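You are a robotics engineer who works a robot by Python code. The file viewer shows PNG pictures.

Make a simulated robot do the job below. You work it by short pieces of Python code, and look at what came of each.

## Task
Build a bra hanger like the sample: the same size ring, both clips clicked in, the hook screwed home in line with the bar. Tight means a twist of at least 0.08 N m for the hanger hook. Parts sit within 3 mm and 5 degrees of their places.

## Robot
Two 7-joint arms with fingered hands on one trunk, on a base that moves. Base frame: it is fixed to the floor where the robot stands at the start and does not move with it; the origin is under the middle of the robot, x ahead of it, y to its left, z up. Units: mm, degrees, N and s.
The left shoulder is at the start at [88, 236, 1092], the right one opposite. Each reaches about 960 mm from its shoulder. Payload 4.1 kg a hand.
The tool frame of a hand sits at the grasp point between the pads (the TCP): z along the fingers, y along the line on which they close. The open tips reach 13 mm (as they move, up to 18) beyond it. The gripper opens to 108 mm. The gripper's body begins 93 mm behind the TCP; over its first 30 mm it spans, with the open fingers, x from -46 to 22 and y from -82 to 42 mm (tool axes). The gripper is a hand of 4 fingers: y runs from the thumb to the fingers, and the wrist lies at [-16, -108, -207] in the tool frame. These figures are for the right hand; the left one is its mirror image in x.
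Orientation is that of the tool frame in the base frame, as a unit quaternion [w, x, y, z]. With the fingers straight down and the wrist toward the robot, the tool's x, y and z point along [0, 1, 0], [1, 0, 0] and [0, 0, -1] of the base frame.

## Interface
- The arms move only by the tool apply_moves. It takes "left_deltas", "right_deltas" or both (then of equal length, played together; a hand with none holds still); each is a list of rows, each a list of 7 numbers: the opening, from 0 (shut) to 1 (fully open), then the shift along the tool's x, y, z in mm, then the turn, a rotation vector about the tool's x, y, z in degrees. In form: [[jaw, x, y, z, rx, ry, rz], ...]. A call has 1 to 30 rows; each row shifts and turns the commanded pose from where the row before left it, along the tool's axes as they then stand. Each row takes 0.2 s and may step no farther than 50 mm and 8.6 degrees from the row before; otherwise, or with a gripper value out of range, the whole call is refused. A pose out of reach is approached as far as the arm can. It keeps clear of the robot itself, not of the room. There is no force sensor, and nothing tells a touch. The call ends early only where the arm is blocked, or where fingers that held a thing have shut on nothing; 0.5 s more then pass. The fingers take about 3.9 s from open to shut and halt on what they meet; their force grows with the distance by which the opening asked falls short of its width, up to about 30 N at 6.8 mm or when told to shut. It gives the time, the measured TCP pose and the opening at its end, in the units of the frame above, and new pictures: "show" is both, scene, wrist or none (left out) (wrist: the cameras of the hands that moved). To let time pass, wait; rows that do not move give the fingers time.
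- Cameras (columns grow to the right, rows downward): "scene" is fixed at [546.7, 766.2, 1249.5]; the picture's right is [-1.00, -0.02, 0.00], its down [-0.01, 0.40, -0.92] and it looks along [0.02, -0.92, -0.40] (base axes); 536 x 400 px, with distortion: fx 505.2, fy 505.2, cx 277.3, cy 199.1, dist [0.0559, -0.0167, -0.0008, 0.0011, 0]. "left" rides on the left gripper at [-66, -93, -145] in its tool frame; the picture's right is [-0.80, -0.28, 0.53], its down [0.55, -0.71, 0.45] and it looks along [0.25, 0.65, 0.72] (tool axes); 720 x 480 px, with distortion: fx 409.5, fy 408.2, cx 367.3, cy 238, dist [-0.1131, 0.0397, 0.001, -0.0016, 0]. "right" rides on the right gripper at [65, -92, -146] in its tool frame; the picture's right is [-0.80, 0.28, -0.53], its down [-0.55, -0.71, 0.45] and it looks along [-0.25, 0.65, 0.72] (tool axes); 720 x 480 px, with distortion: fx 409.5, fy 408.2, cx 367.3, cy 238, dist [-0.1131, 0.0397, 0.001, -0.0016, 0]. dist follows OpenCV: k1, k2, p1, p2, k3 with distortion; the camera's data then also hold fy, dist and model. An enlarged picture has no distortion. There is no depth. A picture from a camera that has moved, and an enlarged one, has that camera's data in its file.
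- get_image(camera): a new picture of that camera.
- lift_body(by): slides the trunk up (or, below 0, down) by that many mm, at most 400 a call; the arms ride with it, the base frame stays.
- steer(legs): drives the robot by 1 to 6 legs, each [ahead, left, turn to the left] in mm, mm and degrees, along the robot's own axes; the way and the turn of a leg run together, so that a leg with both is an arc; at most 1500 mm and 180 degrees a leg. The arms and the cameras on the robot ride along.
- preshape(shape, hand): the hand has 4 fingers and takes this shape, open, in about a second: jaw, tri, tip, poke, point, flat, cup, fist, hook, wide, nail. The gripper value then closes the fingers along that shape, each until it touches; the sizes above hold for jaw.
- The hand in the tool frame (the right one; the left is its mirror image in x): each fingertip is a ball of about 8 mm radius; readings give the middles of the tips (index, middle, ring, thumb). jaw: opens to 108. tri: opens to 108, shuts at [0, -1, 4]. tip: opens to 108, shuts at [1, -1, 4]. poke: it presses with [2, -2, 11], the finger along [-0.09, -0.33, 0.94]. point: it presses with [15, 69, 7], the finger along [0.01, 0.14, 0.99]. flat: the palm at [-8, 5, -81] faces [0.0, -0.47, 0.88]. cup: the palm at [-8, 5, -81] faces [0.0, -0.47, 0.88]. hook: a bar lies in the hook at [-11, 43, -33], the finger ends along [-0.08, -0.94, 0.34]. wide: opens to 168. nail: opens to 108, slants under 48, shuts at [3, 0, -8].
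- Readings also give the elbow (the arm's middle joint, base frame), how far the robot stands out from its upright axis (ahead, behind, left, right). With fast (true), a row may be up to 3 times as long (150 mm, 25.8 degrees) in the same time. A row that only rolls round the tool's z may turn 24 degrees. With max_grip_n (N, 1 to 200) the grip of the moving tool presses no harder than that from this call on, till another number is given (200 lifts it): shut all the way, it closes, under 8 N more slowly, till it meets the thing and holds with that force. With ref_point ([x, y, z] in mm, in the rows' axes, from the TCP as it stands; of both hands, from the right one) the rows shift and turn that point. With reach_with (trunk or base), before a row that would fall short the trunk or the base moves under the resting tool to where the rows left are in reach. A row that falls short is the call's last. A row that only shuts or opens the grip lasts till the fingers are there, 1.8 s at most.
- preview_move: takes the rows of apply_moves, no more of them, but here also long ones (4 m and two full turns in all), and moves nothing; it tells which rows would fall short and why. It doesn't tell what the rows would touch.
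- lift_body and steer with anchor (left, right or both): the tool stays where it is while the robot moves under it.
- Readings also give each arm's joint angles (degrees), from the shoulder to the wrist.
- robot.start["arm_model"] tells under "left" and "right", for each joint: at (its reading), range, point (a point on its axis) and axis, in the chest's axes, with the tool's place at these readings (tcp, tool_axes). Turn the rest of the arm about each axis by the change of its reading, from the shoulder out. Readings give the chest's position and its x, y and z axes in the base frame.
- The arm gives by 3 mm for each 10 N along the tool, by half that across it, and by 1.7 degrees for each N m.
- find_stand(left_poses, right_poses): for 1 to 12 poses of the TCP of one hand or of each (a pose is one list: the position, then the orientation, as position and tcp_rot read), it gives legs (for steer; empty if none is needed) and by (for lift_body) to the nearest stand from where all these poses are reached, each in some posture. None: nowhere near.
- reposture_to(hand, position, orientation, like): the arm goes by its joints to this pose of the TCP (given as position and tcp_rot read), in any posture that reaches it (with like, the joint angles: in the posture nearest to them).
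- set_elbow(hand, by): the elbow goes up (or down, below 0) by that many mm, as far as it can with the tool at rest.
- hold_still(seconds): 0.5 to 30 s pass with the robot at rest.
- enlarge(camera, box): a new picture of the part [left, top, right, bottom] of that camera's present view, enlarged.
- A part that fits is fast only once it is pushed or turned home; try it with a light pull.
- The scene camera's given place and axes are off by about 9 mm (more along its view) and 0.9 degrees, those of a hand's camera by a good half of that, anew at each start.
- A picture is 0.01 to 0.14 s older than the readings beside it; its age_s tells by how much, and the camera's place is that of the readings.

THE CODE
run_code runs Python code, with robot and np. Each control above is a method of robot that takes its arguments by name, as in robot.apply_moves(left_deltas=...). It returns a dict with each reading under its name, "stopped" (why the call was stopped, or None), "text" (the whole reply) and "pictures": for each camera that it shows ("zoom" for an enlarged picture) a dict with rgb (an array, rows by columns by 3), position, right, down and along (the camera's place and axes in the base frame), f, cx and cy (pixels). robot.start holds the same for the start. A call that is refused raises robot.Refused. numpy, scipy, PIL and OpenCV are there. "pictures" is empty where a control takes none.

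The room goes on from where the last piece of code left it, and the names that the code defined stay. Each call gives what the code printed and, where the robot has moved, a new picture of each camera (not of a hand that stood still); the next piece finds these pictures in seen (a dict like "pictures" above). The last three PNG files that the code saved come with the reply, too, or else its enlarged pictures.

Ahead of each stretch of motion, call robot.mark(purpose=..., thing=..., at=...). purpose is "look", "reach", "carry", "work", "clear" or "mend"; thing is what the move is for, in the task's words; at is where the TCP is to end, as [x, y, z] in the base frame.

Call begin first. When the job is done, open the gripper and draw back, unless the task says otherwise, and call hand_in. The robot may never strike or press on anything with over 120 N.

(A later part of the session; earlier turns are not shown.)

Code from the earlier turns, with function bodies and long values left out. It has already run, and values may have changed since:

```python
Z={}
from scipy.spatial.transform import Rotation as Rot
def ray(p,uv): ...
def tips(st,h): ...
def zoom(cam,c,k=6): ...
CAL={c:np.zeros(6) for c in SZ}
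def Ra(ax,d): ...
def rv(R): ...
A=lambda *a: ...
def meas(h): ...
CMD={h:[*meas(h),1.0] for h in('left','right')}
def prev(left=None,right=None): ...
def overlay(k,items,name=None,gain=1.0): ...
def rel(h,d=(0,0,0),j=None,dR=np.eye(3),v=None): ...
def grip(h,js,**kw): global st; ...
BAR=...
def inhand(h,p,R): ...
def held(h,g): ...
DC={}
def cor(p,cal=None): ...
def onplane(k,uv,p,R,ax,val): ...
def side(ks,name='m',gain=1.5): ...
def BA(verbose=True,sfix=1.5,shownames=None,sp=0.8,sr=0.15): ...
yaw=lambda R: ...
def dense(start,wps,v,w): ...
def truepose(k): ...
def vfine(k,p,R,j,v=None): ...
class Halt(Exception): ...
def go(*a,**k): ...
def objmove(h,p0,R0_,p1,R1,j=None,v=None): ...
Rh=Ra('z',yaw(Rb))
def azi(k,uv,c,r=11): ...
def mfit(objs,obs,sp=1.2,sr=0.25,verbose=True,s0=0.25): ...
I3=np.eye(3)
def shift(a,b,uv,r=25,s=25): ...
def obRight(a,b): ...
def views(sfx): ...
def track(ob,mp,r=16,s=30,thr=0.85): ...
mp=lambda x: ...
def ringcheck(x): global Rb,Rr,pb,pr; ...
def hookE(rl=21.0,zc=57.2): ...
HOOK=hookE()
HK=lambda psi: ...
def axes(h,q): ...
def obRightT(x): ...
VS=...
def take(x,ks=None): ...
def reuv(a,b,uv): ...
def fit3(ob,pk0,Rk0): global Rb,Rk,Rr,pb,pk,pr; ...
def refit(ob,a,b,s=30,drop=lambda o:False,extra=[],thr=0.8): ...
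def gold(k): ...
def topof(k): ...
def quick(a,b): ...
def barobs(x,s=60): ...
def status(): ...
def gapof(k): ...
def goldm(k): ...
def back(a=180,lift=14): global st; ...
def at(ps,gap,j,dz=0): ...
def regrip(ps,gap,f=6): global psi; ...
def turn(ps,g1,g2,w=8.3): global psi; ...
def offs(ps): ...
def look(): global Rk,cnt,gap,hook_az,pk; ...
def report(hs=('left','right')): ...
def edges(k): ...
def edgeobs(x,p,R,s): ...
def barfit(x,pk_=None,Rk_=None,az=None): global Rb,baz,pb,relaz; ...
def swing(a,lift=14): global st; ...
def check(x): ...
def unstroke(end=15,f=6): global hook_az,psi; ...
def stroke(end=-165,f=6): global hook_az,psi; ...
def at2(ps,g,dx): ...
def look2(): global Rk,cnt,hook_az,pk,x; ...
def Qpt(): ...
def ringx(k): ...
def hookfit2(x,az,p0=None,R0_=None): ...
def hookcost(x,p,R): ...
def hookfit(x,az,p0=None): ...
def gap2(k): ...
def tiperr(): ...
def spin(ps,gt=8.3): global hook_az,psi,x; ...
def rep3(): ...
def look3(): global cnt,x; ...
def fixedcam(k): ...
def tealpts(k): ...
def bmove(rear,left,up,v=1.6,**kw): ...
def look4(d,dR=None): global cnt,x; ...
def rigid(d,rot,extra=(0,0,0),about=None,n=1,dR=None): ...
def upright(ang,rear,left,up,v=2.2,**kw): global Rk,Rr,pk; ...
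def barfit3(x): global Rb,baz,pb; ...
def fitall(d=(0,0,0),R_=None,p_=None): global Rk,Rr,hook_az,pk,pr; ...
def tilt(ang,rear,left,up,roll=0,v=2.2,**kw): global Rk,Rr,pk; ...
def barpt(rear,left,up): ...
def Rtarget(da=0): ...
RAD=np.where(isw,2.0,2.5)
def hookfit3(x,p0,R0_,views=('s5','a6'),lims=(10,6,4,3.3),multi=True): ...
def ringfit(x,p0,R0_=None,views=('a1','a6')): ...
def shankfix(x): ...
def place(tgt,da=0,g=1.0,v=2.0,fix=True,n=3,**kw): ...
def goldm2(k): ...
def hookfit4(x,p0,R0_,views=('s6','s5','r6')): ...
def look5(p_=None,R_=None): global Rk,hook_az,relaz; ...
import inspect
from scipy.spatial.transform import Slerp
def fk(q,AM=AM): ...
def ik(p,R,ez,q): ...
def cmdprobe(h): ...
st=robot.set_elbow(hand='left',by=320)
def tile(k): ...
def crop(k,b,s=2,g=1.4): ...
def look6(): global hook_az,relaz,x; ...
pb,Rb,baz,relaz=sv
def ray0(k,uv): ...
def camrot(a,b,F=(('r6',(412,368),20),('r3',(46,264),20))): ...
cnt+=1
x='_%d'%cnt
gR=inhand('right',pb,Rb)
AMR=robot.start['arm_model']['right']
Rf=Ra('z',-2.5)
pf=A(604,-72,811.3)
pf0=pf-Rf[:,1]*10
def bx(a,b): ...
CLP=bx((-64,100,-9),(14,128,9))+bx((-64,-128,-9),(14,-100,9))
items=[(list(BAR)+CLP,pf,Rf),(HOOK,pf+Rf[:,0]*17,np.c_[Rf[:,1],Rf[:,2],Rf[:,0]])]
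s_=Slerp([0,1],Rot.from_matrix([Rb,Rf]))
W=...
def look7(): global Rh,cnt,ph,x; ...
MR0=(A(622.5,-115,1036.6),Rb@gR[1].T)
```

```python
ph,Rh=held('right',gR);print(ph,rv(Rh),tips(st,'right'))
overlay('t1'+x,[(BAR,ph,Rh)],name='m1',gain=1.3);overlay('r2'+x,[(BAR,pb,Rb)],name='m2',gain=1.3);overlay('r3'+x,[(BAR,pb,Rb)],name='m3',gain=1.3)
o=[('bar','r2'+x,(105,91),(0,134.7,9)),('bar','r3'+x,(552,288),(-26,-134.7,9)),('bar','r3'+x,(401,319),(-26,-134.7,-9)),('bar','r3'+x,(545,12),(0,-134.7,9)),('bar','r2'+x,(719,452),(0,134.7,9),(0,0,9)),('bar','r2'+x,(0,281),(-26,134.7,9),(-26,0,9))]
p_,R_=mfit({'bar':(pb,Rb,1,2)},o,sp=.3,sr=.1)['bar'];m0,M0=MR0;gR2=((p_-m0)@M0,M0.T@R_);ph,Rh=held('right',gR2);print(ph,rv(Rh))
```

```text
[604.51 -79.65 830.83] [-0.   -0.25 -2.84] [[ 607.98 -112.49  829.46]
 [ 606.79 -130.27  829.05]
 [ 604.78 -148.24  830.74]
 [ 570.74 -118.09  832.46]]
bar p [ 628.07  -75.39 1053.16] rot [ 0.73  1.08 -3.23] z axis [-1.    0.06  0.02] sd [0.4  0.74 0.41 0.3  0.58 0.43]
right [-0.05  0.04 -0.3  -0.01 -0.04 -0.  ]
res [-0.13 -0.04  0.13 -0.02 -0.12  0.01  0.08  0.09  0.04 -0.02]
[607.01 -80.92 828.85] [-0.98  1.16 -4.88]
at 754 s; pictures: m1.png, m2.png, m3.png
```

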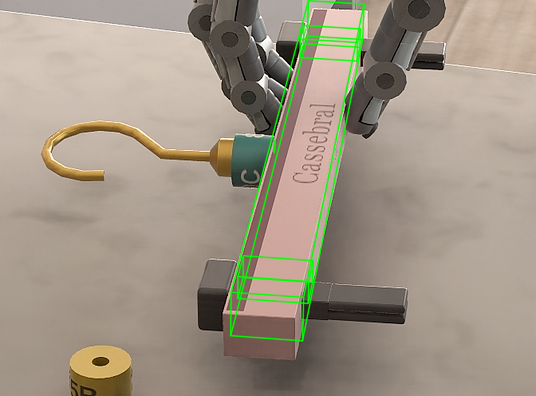

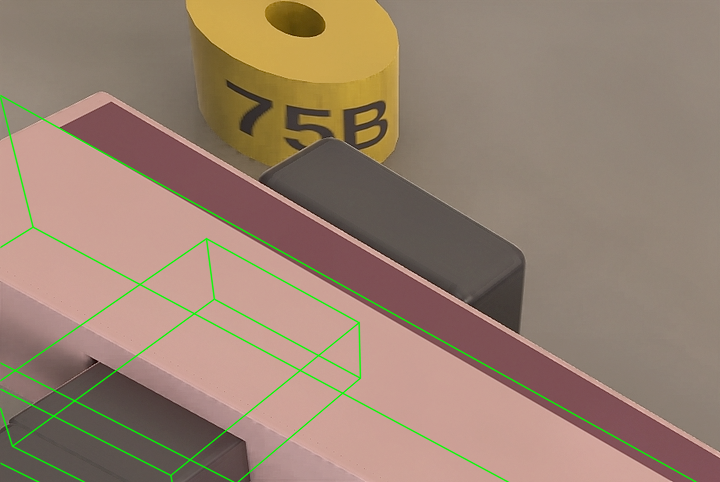

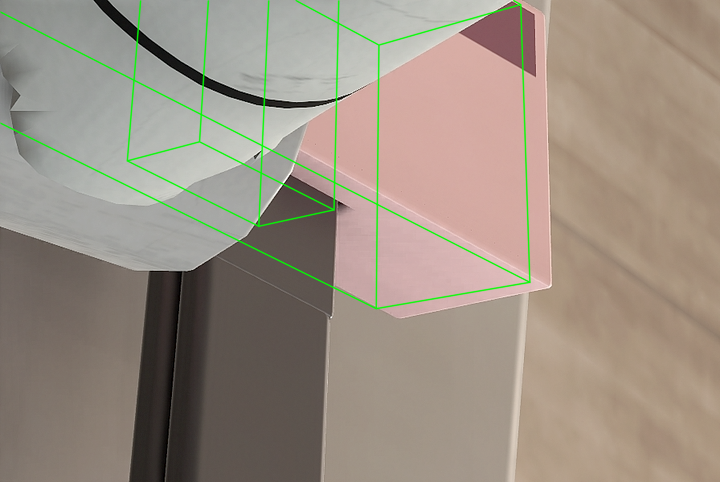

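```python
take(x,['r2','r3'])
o2=o+[('bar','t1'+x,u,X) for u,X in(((222,315),(0,134.7,9)),((296,317),(-26,134.7,9)),((223,356),(0,134.7,-9)),((294,359),(-26,134.7,-9)),((309,9),(0,-134.7,9)),((367,11),(-26,-134.7,9)))]+[('bar','t1'+x,(165,155),(20,0,0),(60,0,0))]
ph,Rh=mfit({'bar':(ph,Rh,3,3)},o2)['bar'];print(ph,rv(Rh),'ends z',[(ph+Rh@A(-13,s*134.7,-9))[2].round(1) for s in(1,-1)],(tips(st,'right')-ph)@Rh)
overlay('t1'+x,[(BAR,ph,Rh),(HOOK,ph+Rh[:,0]*17,np.c_[Rh[:,1],Rh[:,2],Rh[:,0]])],name='m1',gain=1.3)
```

```text
bar p [605.2  -79.41 827.88] rot [ 2.17 91.37 -3.74] z axis [0.03 0.02 1.  ] sd [0.61 1.17 0.76 0.08 0.24 0.06]
right [-1.12  0.51  0.02  0.23 -0.23 -0.78]
scene [-0.15 -0.22  0.09  0.01  0.    0.01]
res [-0.05  0.06  0.14 -0.11 -0.1  -0.11  0.02  0.07  0.01 -0.13  0.05 -0.64 -0.61  0.05  0.11  0.03  0.3   0.39  0.62 -0.07 -0.5   0.05  0.13]
[605.2  -79.41 827.88] [-1.    1.41 -3.75] ends z [np.float64(816.7), np.float64(821.7)] [[  4.91 -32.85   1.1 ]
 [  4.89 -50.65   0.37]
 [  4.03 -68.74   1.71]
 [-31.95 -40.92   3.07]]
at 754 s; pictures: m1.png
```

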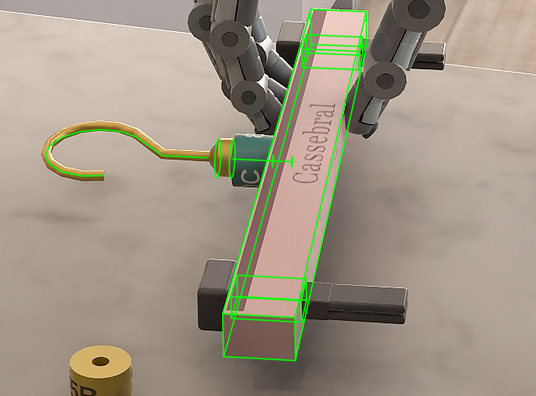

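```python
Rf=Ra('z',-3.5);pf0=A(604.5,-80,811.2)
w=objmove('right',ph,Rh,pf0,Rf);w1=objmove('right',ph,Rh,pf0+A(0,0,5),Rf)
go(right=[w1+[6],w+[2]])
def look8():
    global cnt,x
    cnt+=1;x='_%d'%cnt;take(x,['t1','t2','r6','r7']);side(['t1'+x,'t2'+x],'m1');side(['r7'+x],'m2');side(['r6'+x,'r6_142'],'m3')
VS['t2']=('scene',(255,240),10);VS['r7']=('right',(318,228),6)
look8()
```

```text
right at [ 585.9 -122.3  815.5] err [-0.24 -0.02  0.68] rot err [-0.13  0.02 -0.41] w 24.4 t 756.2
at 757 s; pictures: scene, right, m1.png, m2.png, m3.png
```

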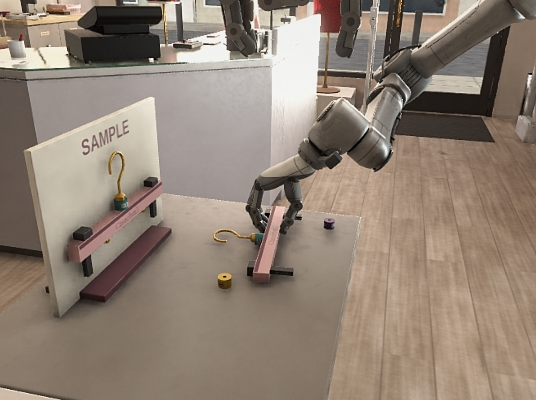

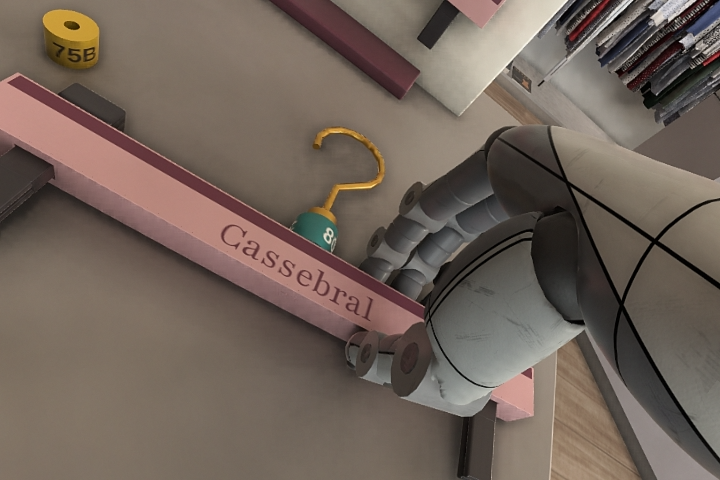

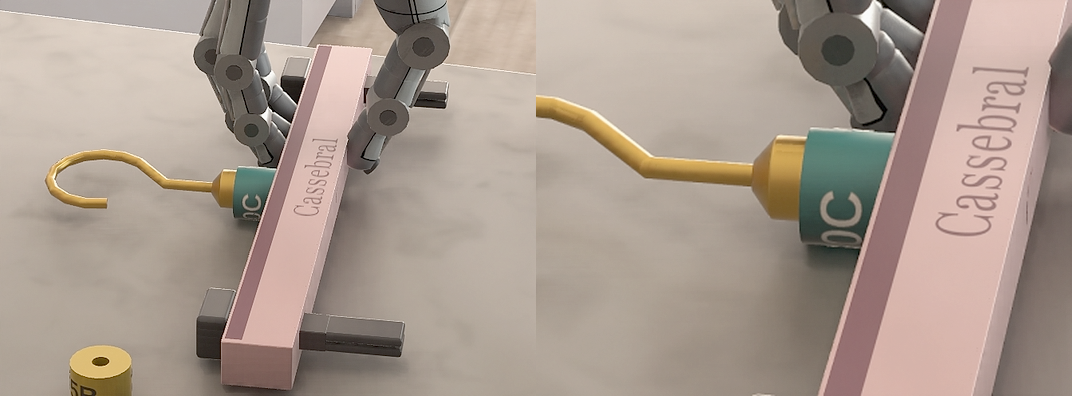

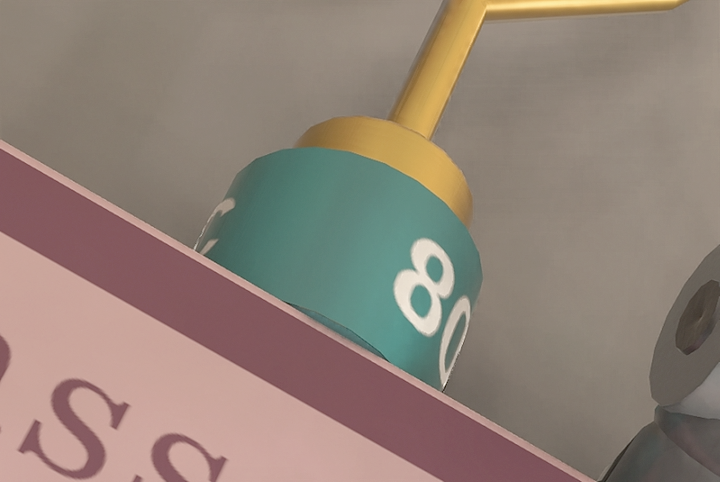

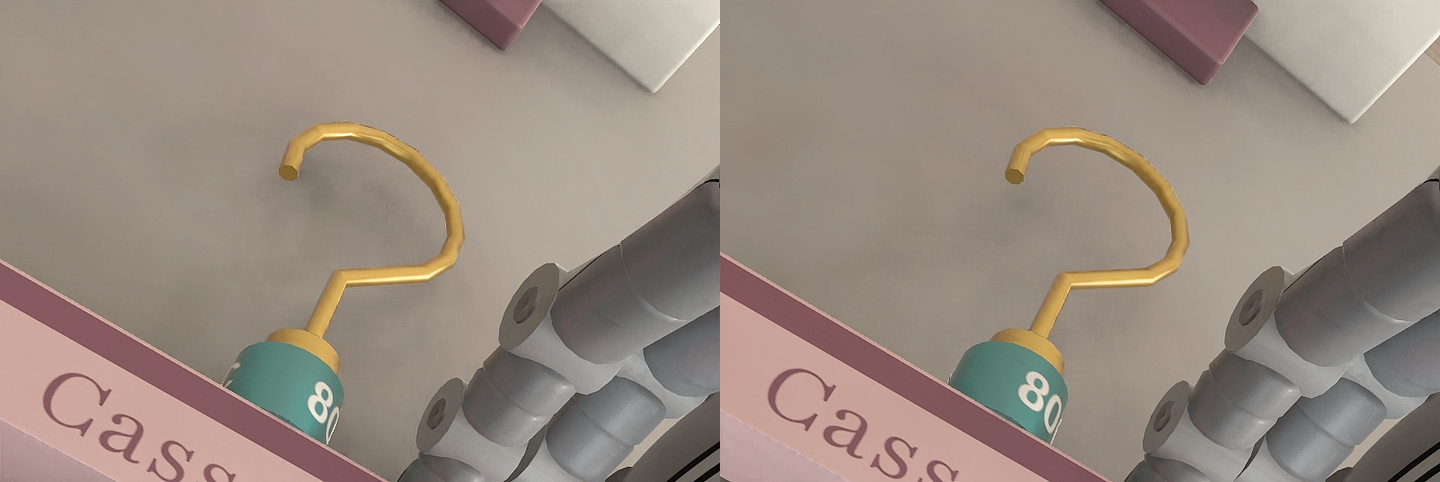

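```python
go(right=[rel('right',Rf[:,1]*11.0)],v=2.2);look8();side(['r6'+x,'r6_13'],'m3')
```

```text
right at [ 586.1 -110.6  814.8] err [-0.71  0.71 -0.02] rot err [-0.13  0.02 -0.41] w 24.4 t 760.4
at 762 s; pictures: scene, right, m1.png, m2.png, m3.png
```

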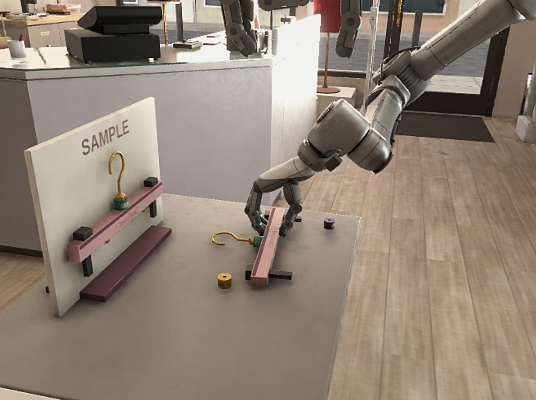

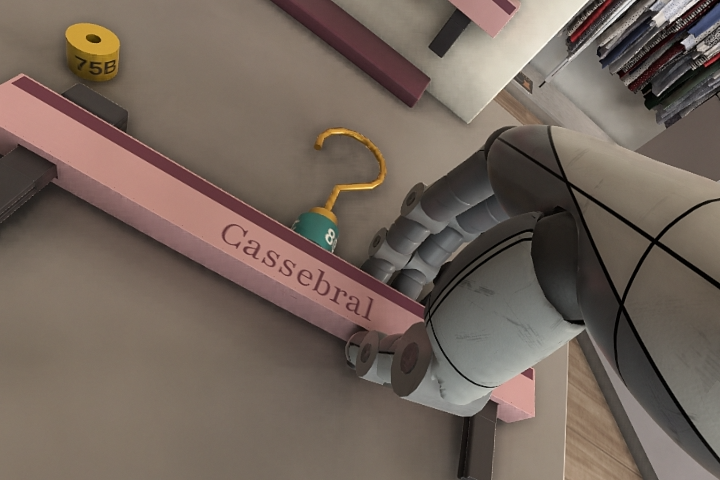

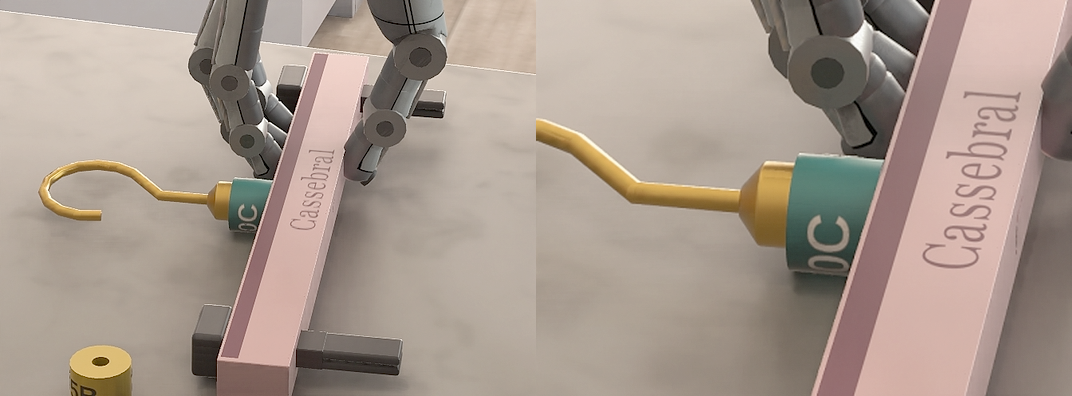

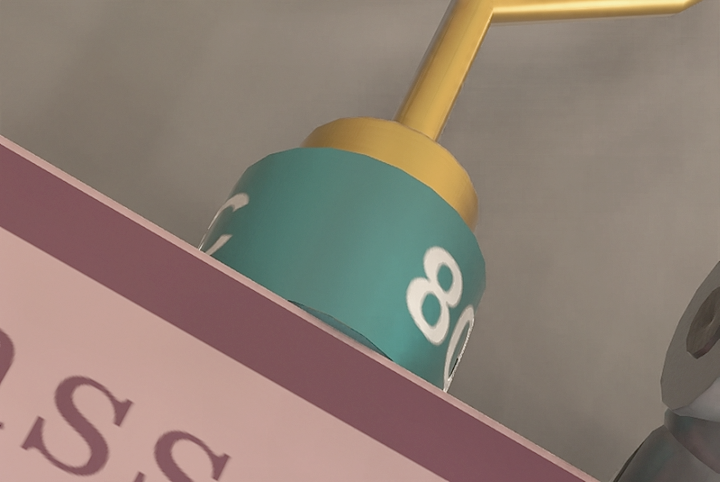

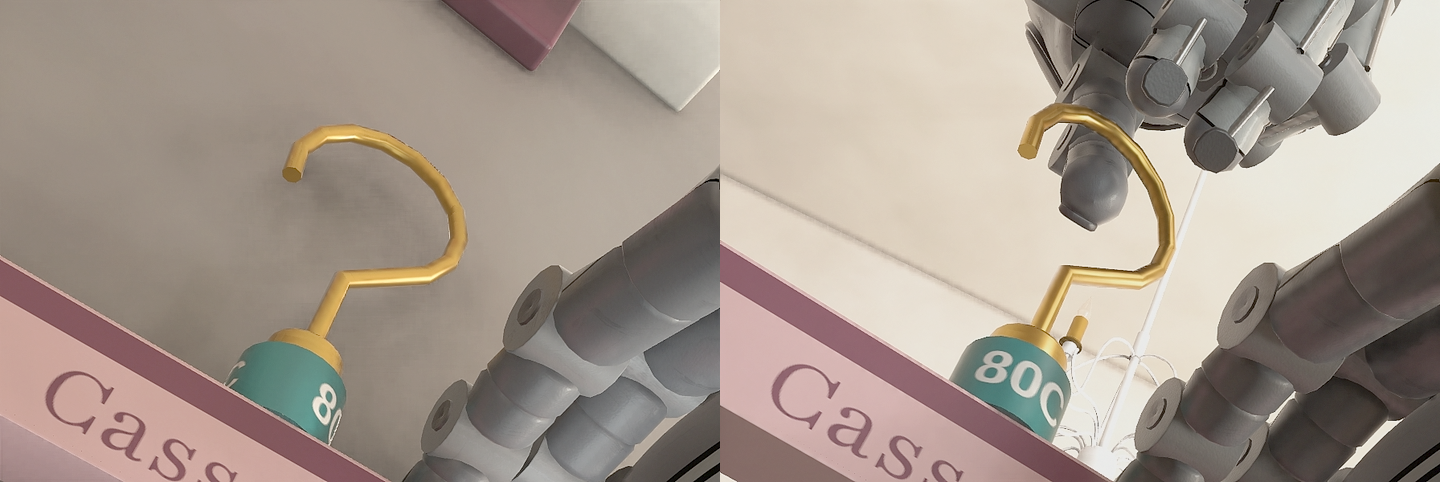

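```python
VS['t1']=('scene',(262,246),4.5);cnt+=1;x='_%d'%cnt;take(x,['t1','r2','r3','r7'])
c=track([q for q in o2 if len(q)==4],{'t1_142':'t1'+x,'r2_142':'r2'+x,'r3_142':'r3'+x},r=9,s=45,thr=0.6)
print([(q[1],np.round(q[2],1)) for q in c])
ph,Rh=mfit({'bar':(pf0+Rf[:,1]*11,Rf,3,3)},c)['bar'];print(ph,rv(Rh),'ends z',[(ph+Rh@A(-13,s*134.7,-9))[2].round(1) for s in(1,-1)],tips(st,'right')[:,2])
overlay('t1'+x,[(BAR,ph,Rh),(HOOK,ph+Rh[:,0]*17,np.c_[Rh[:,1],Rh[:,2],Rh[:,0]])],name='m1',gain=1.3);side(['r7'+x],'m2');Z['lt']=zoom('left',(670,300),5);side(['lt'],'m3')
```

```text
[('r2_145', array([101.9,  94.9])), ('r3_145', array([553.2, 284.1])), ('r3_145', array([402.4, 315.1])), ('r3_145', array([504. , -29.8])), ('t1_145', array([214.1, 335.1])), ('t1_145', array([288.1, 339.1])), ('t1_145', array([189.5, 348. ])), ('t1_145', array([285.7, 338.6]))]
bar p [607.92 -69.35 821.41] rot [ 1.18 90.59 -5.84] z axis [0.01 0.05 1.  ] sd [0.8  1.19 0.95 0.37 0.43 0.31]
right [ 5.33 -2.52 -7.3   1.28  0.93 -1.35]
scene [-0.23  1.81  0.51 -0.12  0.01 -0.  ]
res [-0.54  0.19 -0.9  -1.59 -1.03 -0.7   2.7   1.99 -2.26 -6.5  -2.79 -5.96  6.87  3.79 -1.9   9.13]
[607.92 -69.35 821.41] [-2.96  0.67 -4.46] ends z [np.float64(805.5), np.float64(819.6)] [811.12 811.56 812.53 814.01]
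at 767 s; pictures: m1.png, m2.png, m3.png
```

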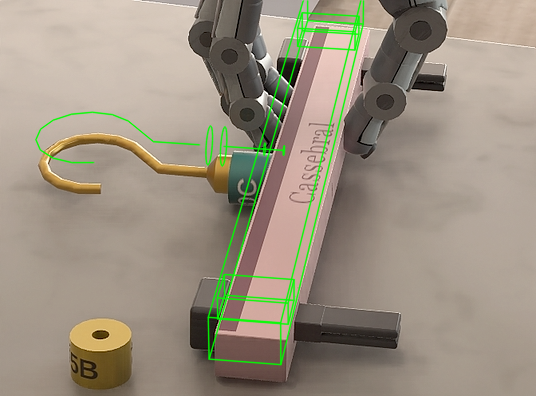

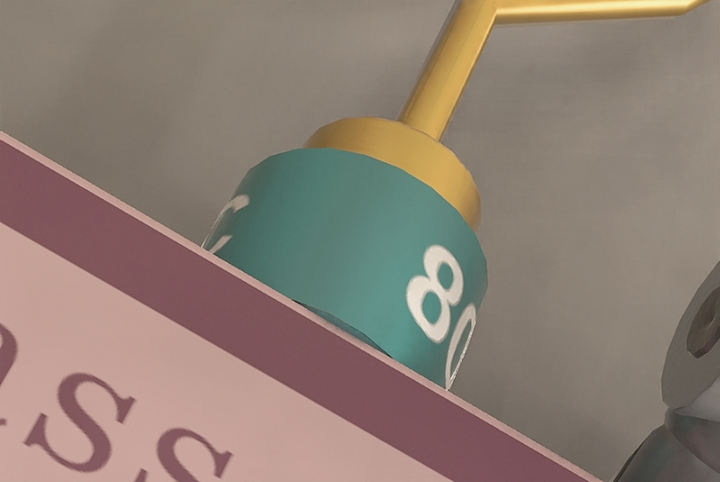

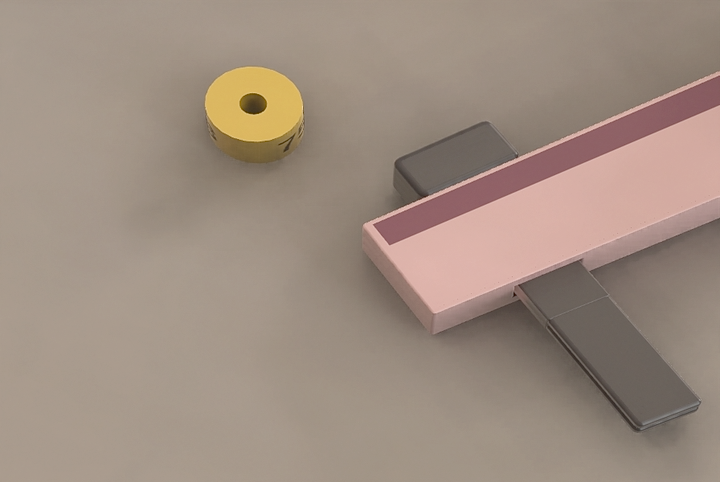

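```python
c2=c[:3]+[('bar','t1'+x,u,X) for u,X in(((214,335),(0,134.7,9)),((288,339),(-26,134.7,9)),((215,376.5),(0,134.7,-9)),((286,381),(-26,134.7,-9)),((313,26),(0,-134.7,9)),((369.5,28),(-26,-134.7,9)))]+[('bar','t1'+x,(165,169),(20,0,0),(60,0,0))]+[('bar','lt',u,X) for u,X in(((362,224),(0,134.7,9)),((435,315),(-26,134.7,9)),((433,336),(-26,134.7,-9)))]
c2+=[('yr','lt',(253,103.5),(0,0,16)),('yr','t1'+x,(101,334),(0,0,16))]
Z['ry']=zoom('right',(92,50),5);side(['ry'],'m2')
ph,Rh=mfit({'bar':(pf0+Rf[:,1]*11,Rf,3,3),'yr':(A(657,62,800.3),I3,A(3,3,.1),.01)},c2)['bar'];print(ph,rv(Rh),'ends z',[(ph+Rh@A(-13,s*134.7,-9))[2].round(1) for s in(1,-1)],tips(st,'right')[:,2])
overlay('t1'+x,[(BAR,ph,Rh),(HOOK,ph+Rh[:,0]*17,np.c_[Rh[:,1],Rh[:,2],Rh[:,0]])],name='m1',gain=1.3)
```

```text
bar p [605.05 -70.25 811.37] rot [ 3.4  90.07 -3.83] z axis [0. 0. 1.] sd [0.59 0.88 0.38 0.07 0.24 0.05]
yr p [657.02  62.26 800.3 ] rot [-0.  0.  0.] z axis [0. 0. 1.] sd [0.6  0.88 0.1  0.01 0.01 0.01]
left [ 0.57  0.21  0.22 -0.08  0.16  0.06]
right [ 0.14 -0.4  -0.28  0.05 -0.   -0.05]
scene [-0.01  0.11 -0.01 -0.01 -0.    0.  ]
res [-0.01  0.    0.13 -0.07 -0.11  0.05  0.3  -0.61 -0.33  0.12 -0.03 -0.14  0.17  0.45  0.22 -0.53 -0.22  0.33  0.4   0.12  0.23 -0.09 -0.23 -0.06 -0.06  0.05
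  0.07 -0.09 -0.  ]
[605.05 -70.25 811.37] [-0.27  0.12 -4.6 ] ends z [np.float64(801.7), np.float64(803.0)] [811.12 811.56 812.53 814.01]
at 770 s; pictures: m2.png, m1.png
```

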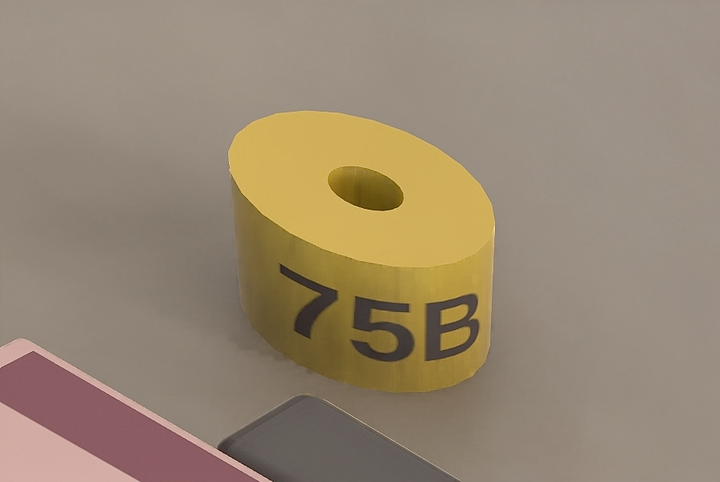

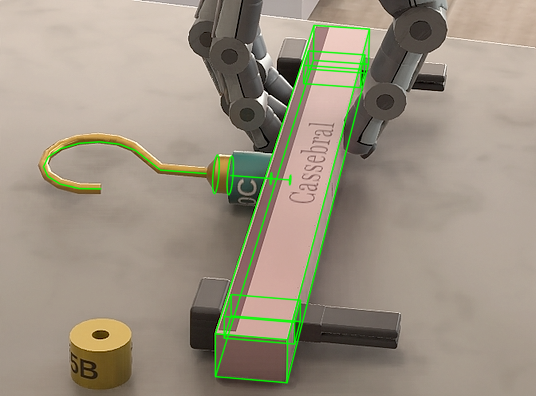

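```python
robot.mark(purpose='carry',thing='bra hanger',at=[587,-100,813])
go(right=[rel('right',A(0,0,-1.6)+Rf[:,1]*0.5,v=1.0),rel('right',A(0,0,-1.6)+Rf[:,1]*11.5)],v=2.2);look8();side(['r6'+x,'r6_13'],'m3')
```

```text
right at [587.6 -98.9 814.6] err [0.09 0.93 1.38] rot err [-0.29  0.03 -0.32] w 24.7 t 771.7
at 772 s; pictures: scene, right, m1.png, m2.png, m3.png
```

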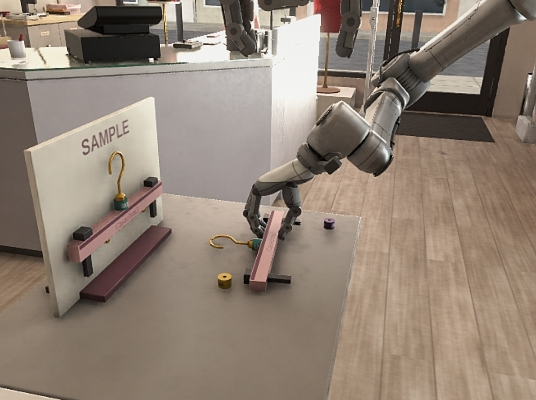

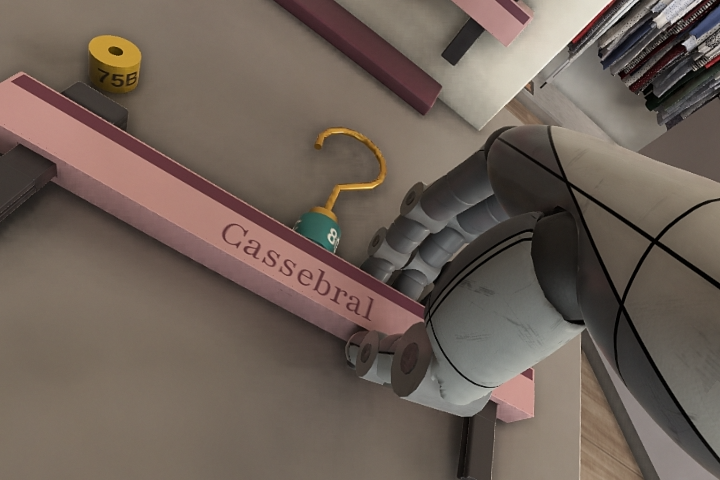

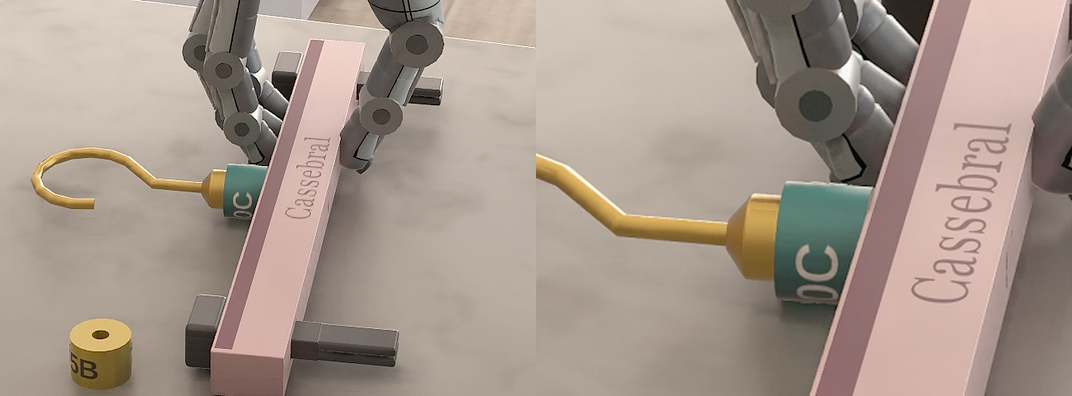

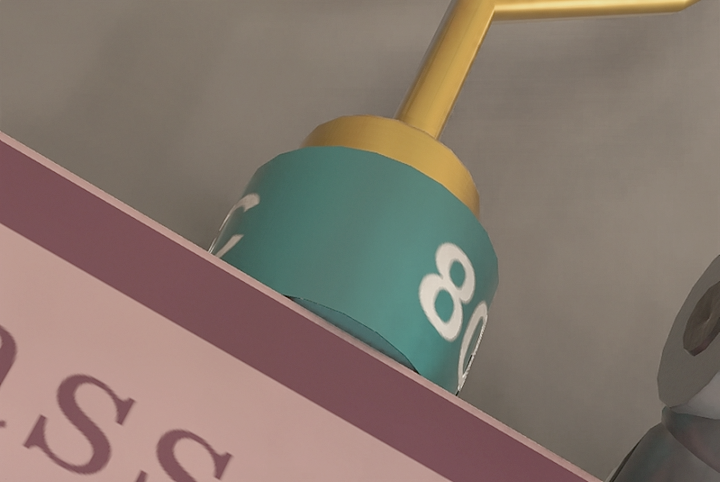

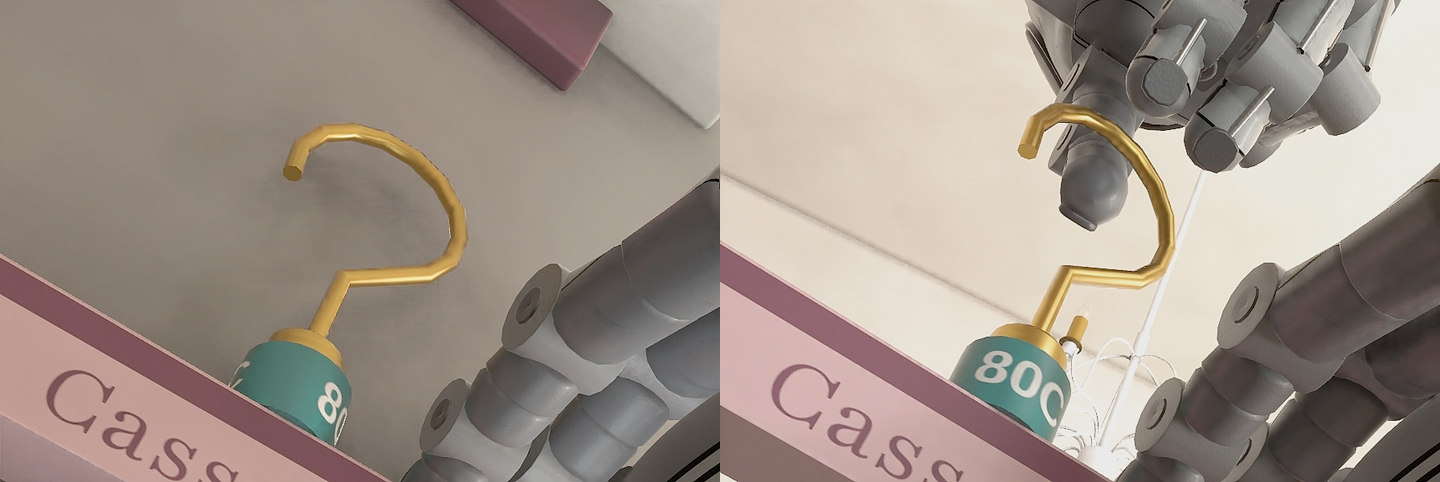

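```python
robot.mark(purpose='clear',thing='bra hanger',at=[587,-99,814])
grip('right',[0.27,0.36]);VS['t1']=('scene',(260,249),4.3);look8();print(st['right_fingertips'],tips(st,'right'))
```

```text
right at [587.6 -98.9 814.9] err [0.09 0.93 1.68] rot err [-0.13  0.02 -0.32] w 41.0 t 773.1
[[8.9, 27.4, 4.3], [-10.4, 27.4, 4.2], [-27.7, 27.9, 0.8], [-2.7, -28.4, 2.7]] [[ 615.9   -92.85  811.55]
 [ 613.78 -112.01  810.51]
 [ 612.31 -129.42  812.89]
 [ 559.14  -98.29  811.62]]
at 773 s; pictures: scene, right, m1.png, m2.png, m3.png
```

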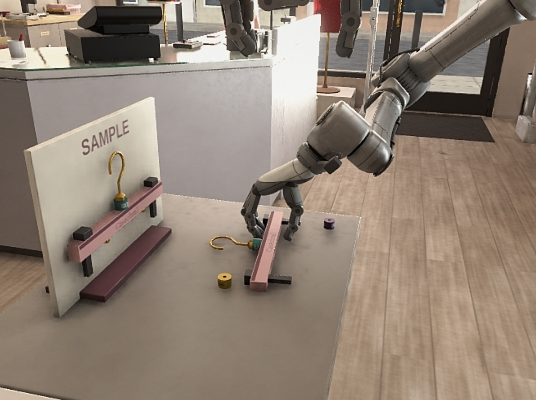

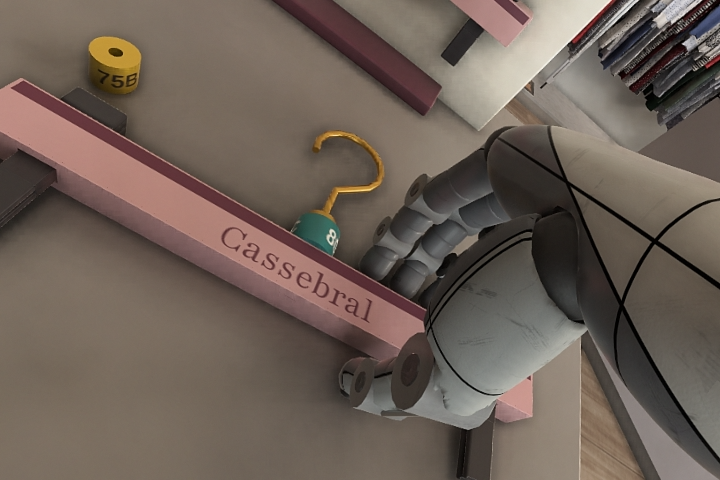

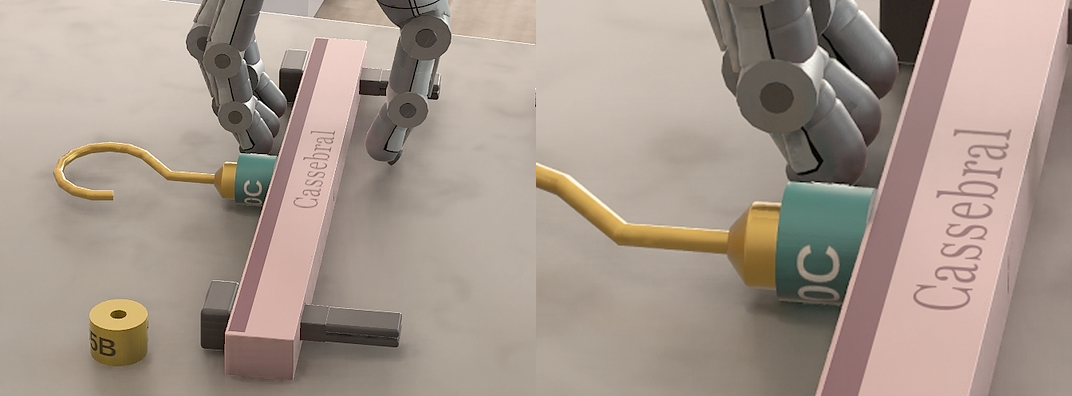

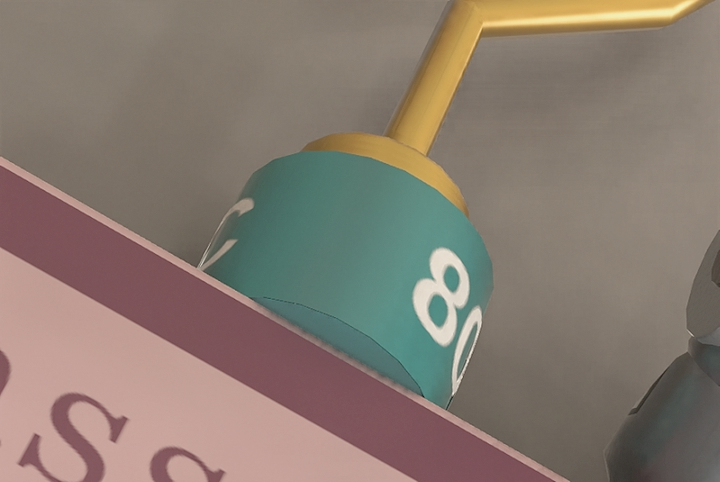

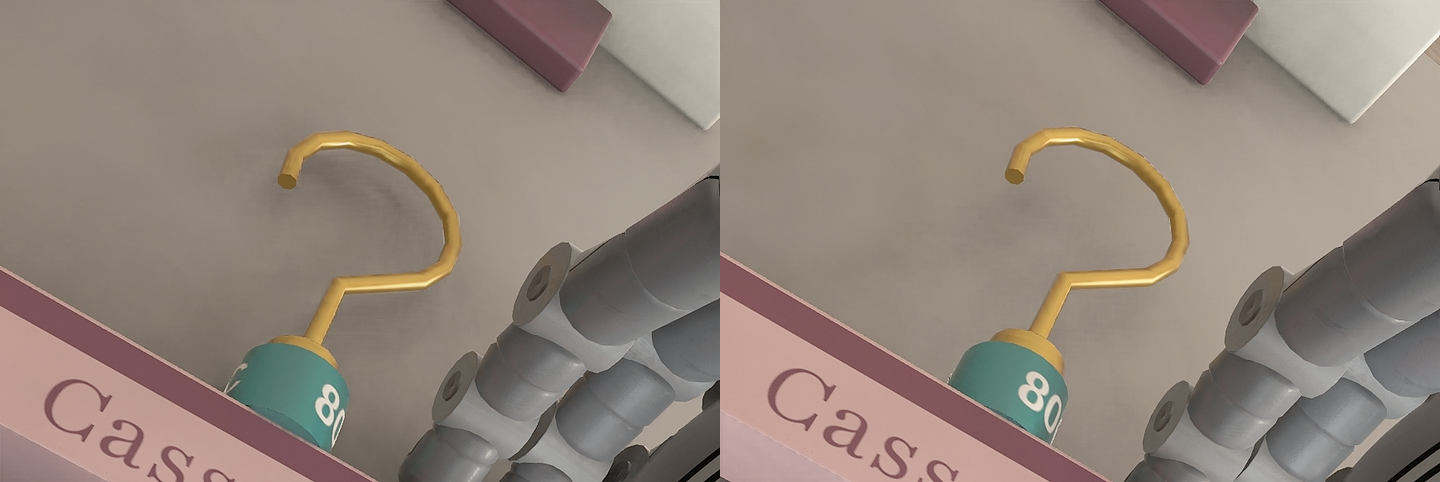

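```python
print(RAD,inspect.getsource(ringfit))
take(x,['r2','r3'])
c=track([q for q in c2[:3]],{'r2_145':'r2'+x,'r3_145':'r3'+x},r=12,s=35,thr=0.6)
ob=c+[('bar','t1'+x,u,X) for u,X in(((225,332),(0,134.7,9)),((295,337),(-26,134.7,9)),((226,372),(0,134.7,-9)),((293,377),(-26,134.7,-9)),((313,38),(0,-134.7,9)),((366,40),(-26,-134.7,9)))]+[('bar','t2'+x,(110,235),(20,0,0),(60,0,0)),('bar','r7'+x,(440,65),(20,0,0),(60,0,0))]
ob+=[('ring','t2'+x,(284,183),'cyl',11),('ring','t2'+x,(276,304),'cyl',11),('ring','r7'+x,(217,233),'cyl',11),('ring','r7'+x,(477,345),'cyl',11),('ring','t2'+x,(240,262),'rim',16,11),('ring','r7'+x,(370,160),'rim',16,11),('ring','r7'+x,(340,317),'rim',0,11)]
Rf=Ra('z',-4.5);Rz_=np.c_[Rf[:,1],Rf[:,2],Rf[:,0]]
O=mfit({'bar':(A(606,-59,809.5),Rf,A(3,3,.7),3),'ring':(A(606,-59,811.3),Rz_,A(3,3,1),2)},ob);ph,Rh=O['bar'];pr,Rr=O['ring']
print(rv(Rh),'ring in bar frame',(pr-ph)@Rh,np.degrees(np.arccos(Rr[:,2]@Rh[:,0])))
def lab(k,uv,pr,Rr,Rh):
    q=cor(Z[k],{Z[k]['cam']:CAL[Z[k]['cam']]+DC.get((Z[k]['cam'],)+tuple(np.round(Z[k]['position'],0)),np.zeros(6))});a,d=ray(q,uv);a=(a-pr)@Rr;d=d@Rr;t=np.roots([d[:2]@d[:2],2*a[:2]@d[:2],a[:2]@a[:2]-121]).real.min();X=Rr@(a+t*d)@Rh;return np.degrees(np.arctan2(-X[1],X[2])),X[0]
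print('8',lab('r7'+x,(443,297),pr,Rr,Rh),'0',lab('r7'+x,(469,355),pr,Rr,Rh),'rear C',lab('t2'+x,(282,262),pr,Rr,Rh),'rear 0',lab('t2'+x,(281,297),pr,Rr,Rh))
overlay('r6'+x,[([(A(-2,0,0),A(2,0,0)),(A(0,-2,0),A(0,2,0)),(A(0,0,0),A(0,0,-8))],t,I3) for t in tips(st,'right')],name='m1',gain=1.3);overlay('t2'+x,[([(A(-2,0,0),A(2,0,0)),(A(0,-2,0),A(0,2,0)),(A(0,0,0),A(0,0,-8))],t,I3) for t in tips(st,'right')],name='m2',gain=1.3)
```

```text
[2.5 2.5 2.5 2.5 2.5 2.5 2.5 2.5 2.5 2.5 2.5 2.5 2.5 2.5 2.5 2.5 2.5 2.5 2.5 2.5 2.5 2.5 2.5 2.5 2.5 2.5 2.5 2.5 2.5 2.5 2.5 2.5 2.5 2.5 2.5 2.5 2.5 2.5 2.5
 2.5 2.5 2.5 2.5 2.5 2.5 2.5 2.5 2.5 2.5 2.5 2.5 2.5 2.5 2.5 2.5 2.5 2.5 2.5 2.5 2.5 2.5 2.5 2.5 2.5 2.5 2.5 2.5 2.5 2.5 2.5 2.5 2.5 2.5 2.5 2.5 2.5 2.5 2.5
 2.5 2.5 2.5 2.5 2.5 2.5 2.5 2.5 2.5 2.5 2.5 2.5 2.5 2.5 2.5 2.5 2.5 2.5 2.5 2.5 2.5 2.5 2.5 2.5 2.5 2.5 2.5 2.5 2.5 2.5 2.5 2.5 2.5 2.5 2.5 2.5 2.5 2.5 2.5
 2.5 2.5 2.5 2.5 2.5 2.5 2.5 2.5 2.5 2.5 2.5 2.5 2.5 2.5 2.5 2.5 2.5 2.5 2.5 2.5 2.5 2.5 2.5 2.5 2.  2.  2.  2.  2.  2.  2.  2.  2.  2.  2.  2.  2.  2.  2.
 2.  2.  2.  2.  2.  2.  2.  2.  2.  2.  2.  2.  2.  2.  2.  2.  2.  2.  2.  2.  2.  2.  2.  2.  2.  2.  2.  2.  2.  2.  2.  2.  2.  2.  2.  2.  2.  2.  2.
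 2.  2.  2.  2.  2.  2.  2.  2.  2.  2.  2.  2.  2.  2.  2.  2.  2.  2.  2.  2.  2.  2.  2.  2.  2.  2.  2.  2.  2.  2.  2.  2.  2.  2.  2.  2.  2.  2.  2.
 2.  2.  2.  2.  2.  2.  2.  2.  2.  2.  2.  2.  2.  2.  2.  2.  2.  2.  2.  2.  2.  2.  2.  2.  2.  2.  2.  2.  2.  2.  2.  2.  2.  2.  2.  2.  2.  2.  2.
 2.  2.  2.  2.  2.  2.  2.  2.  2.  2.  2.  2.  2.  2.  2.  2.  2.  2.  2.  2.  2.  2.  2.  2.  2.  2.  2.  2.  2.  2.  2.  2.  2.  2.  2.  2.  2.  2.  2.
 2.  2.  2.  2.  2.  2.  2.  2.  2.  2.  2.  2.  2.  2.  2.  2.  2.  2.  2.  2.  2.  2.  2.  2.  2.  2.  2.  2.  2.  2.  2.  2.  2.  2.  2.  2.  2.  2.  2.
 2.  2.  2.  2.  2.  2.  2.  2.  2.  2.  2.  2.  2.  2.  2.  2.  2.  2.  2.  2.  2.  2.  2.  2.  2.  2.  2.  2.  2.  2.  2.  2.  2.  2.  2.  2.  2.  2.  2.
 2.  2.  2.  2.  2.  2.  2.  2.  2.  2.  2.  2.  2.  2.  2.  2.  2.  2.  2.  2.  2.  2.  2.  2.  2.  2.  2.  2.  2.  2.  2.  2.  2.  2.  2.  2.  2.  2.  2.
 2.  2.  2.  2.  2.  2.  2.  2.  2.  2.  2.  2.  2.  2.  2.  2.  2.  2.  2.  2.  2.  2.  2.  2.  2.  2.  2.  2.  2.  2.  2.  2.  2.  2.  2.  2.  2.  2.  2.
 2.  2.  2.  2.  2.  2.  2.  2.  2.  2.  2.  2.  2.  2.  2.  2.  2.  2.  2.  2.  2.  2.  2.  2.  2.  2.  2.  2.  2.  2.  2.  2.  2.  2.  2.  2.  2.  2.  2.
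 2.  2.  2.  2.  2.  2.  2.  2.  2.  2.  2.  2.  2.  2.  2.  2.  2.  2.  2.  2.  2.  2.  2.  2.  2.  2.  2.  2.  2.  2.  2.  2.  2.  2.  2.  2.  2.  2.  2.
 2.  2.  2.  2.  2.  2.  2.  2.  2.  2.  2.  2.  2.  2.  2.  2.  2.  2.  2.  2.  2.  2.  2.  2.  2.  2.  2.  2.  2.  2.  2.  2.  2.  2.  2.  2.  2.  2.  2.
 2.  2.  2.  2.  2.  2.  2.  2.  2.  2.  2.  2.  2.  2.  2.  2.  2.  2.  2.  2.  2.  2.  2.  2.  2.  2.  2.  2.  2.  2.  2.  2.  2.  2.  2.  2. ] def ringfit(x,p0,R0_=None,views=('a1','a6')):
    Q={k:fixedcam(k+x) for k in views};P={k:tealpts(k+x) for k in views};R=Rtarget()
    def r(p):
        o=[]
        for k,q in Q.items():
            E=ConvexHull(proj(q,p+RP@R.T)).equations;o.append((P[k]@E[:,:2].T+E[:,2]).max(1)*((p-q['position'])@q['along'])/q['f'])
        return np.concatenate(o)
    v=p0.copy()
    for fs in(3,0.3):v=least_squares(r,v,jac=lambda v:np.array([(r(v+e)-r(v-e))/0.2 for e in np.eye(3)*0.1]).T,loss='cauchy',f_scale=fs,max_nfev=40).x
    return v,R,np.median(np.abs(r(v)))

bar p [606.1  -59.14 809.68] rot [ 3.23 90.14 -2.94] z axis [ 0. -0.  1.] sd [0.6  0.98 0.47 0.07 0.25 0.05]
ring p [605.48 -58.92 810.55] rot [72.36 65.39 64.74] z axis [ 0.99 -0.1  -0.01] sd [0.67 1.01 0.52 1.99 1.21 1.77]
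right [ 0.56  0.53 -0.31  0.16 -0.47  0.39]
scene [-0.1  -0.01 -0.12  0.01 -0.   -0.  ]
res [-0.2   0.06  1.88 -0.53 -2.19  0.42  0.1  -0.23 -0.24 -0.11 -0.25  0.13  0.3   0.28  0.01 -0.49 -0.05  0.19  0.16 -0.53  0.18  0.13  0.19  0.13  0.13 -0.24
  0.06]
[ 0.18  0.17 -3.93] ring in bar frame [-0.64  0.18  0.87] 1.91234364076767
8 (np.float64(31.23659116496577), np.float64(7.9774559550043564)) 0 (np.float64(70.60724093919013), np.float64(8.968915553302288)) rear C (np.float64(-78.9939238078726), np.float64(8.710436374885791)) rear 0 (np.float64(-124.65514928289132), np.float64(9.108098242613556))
at 773 s; pictures: m1.png, m2.png
```

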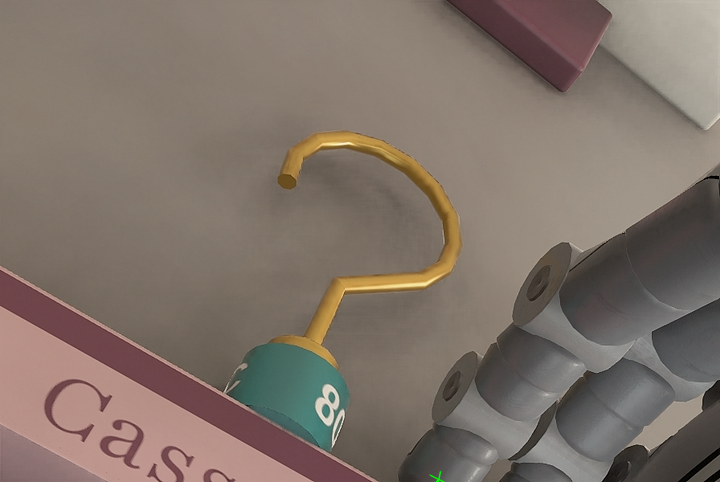

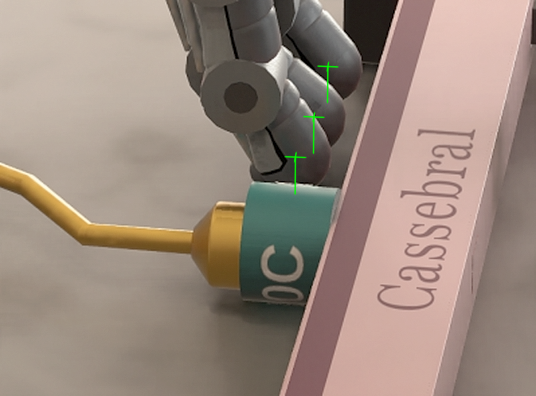

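```python
rm=pr+8*Rr[:,2];rm[2]=811.0;m,M=meas('right');tc=rm-Rh[:,1]*5.9+A(0,0,18.1)-M@A(15,68,-1);print(tc)
robot.mark(purpose='reach',thing='size ring',at=[float(a) for a in tc.round(0)])
d=tc-m
go(right=[rel('right',(0,0,30),v=14),rel('right',d+A(0,0,42))],v=22)
st=robot.preshape(shape='point',hand='right');CMD['right'][2]=1.0;print(st['right_fingertips'],st['right_width'],tips(st,'right'))
VS['t2']=('scene',(255,232),8);look8()
```

```text
[543.84 -72.92 826.17]
   right at [543.7 -71.5 865.5] err [-0.05  2.35 -0.99] rot err [-0.13  0.02 -0.32] w 40.6 t 774.8
[[14.8, 67.8, -0.2], [-9.9, -8.2, -58.1], [-27.1, -11.6, -63.8], [12.1, 36.8, -30.0]] 0.2 [[ 612.39  -64.62  868.1 ]
 [ 532.92  -84.02  923.29]
 [ 527.53 -101.03  927.91]
 [ 580.65  -65.57  897.21]]
at 776 s; pictures: scene, right, m1.png, m2.png, m3.png
```

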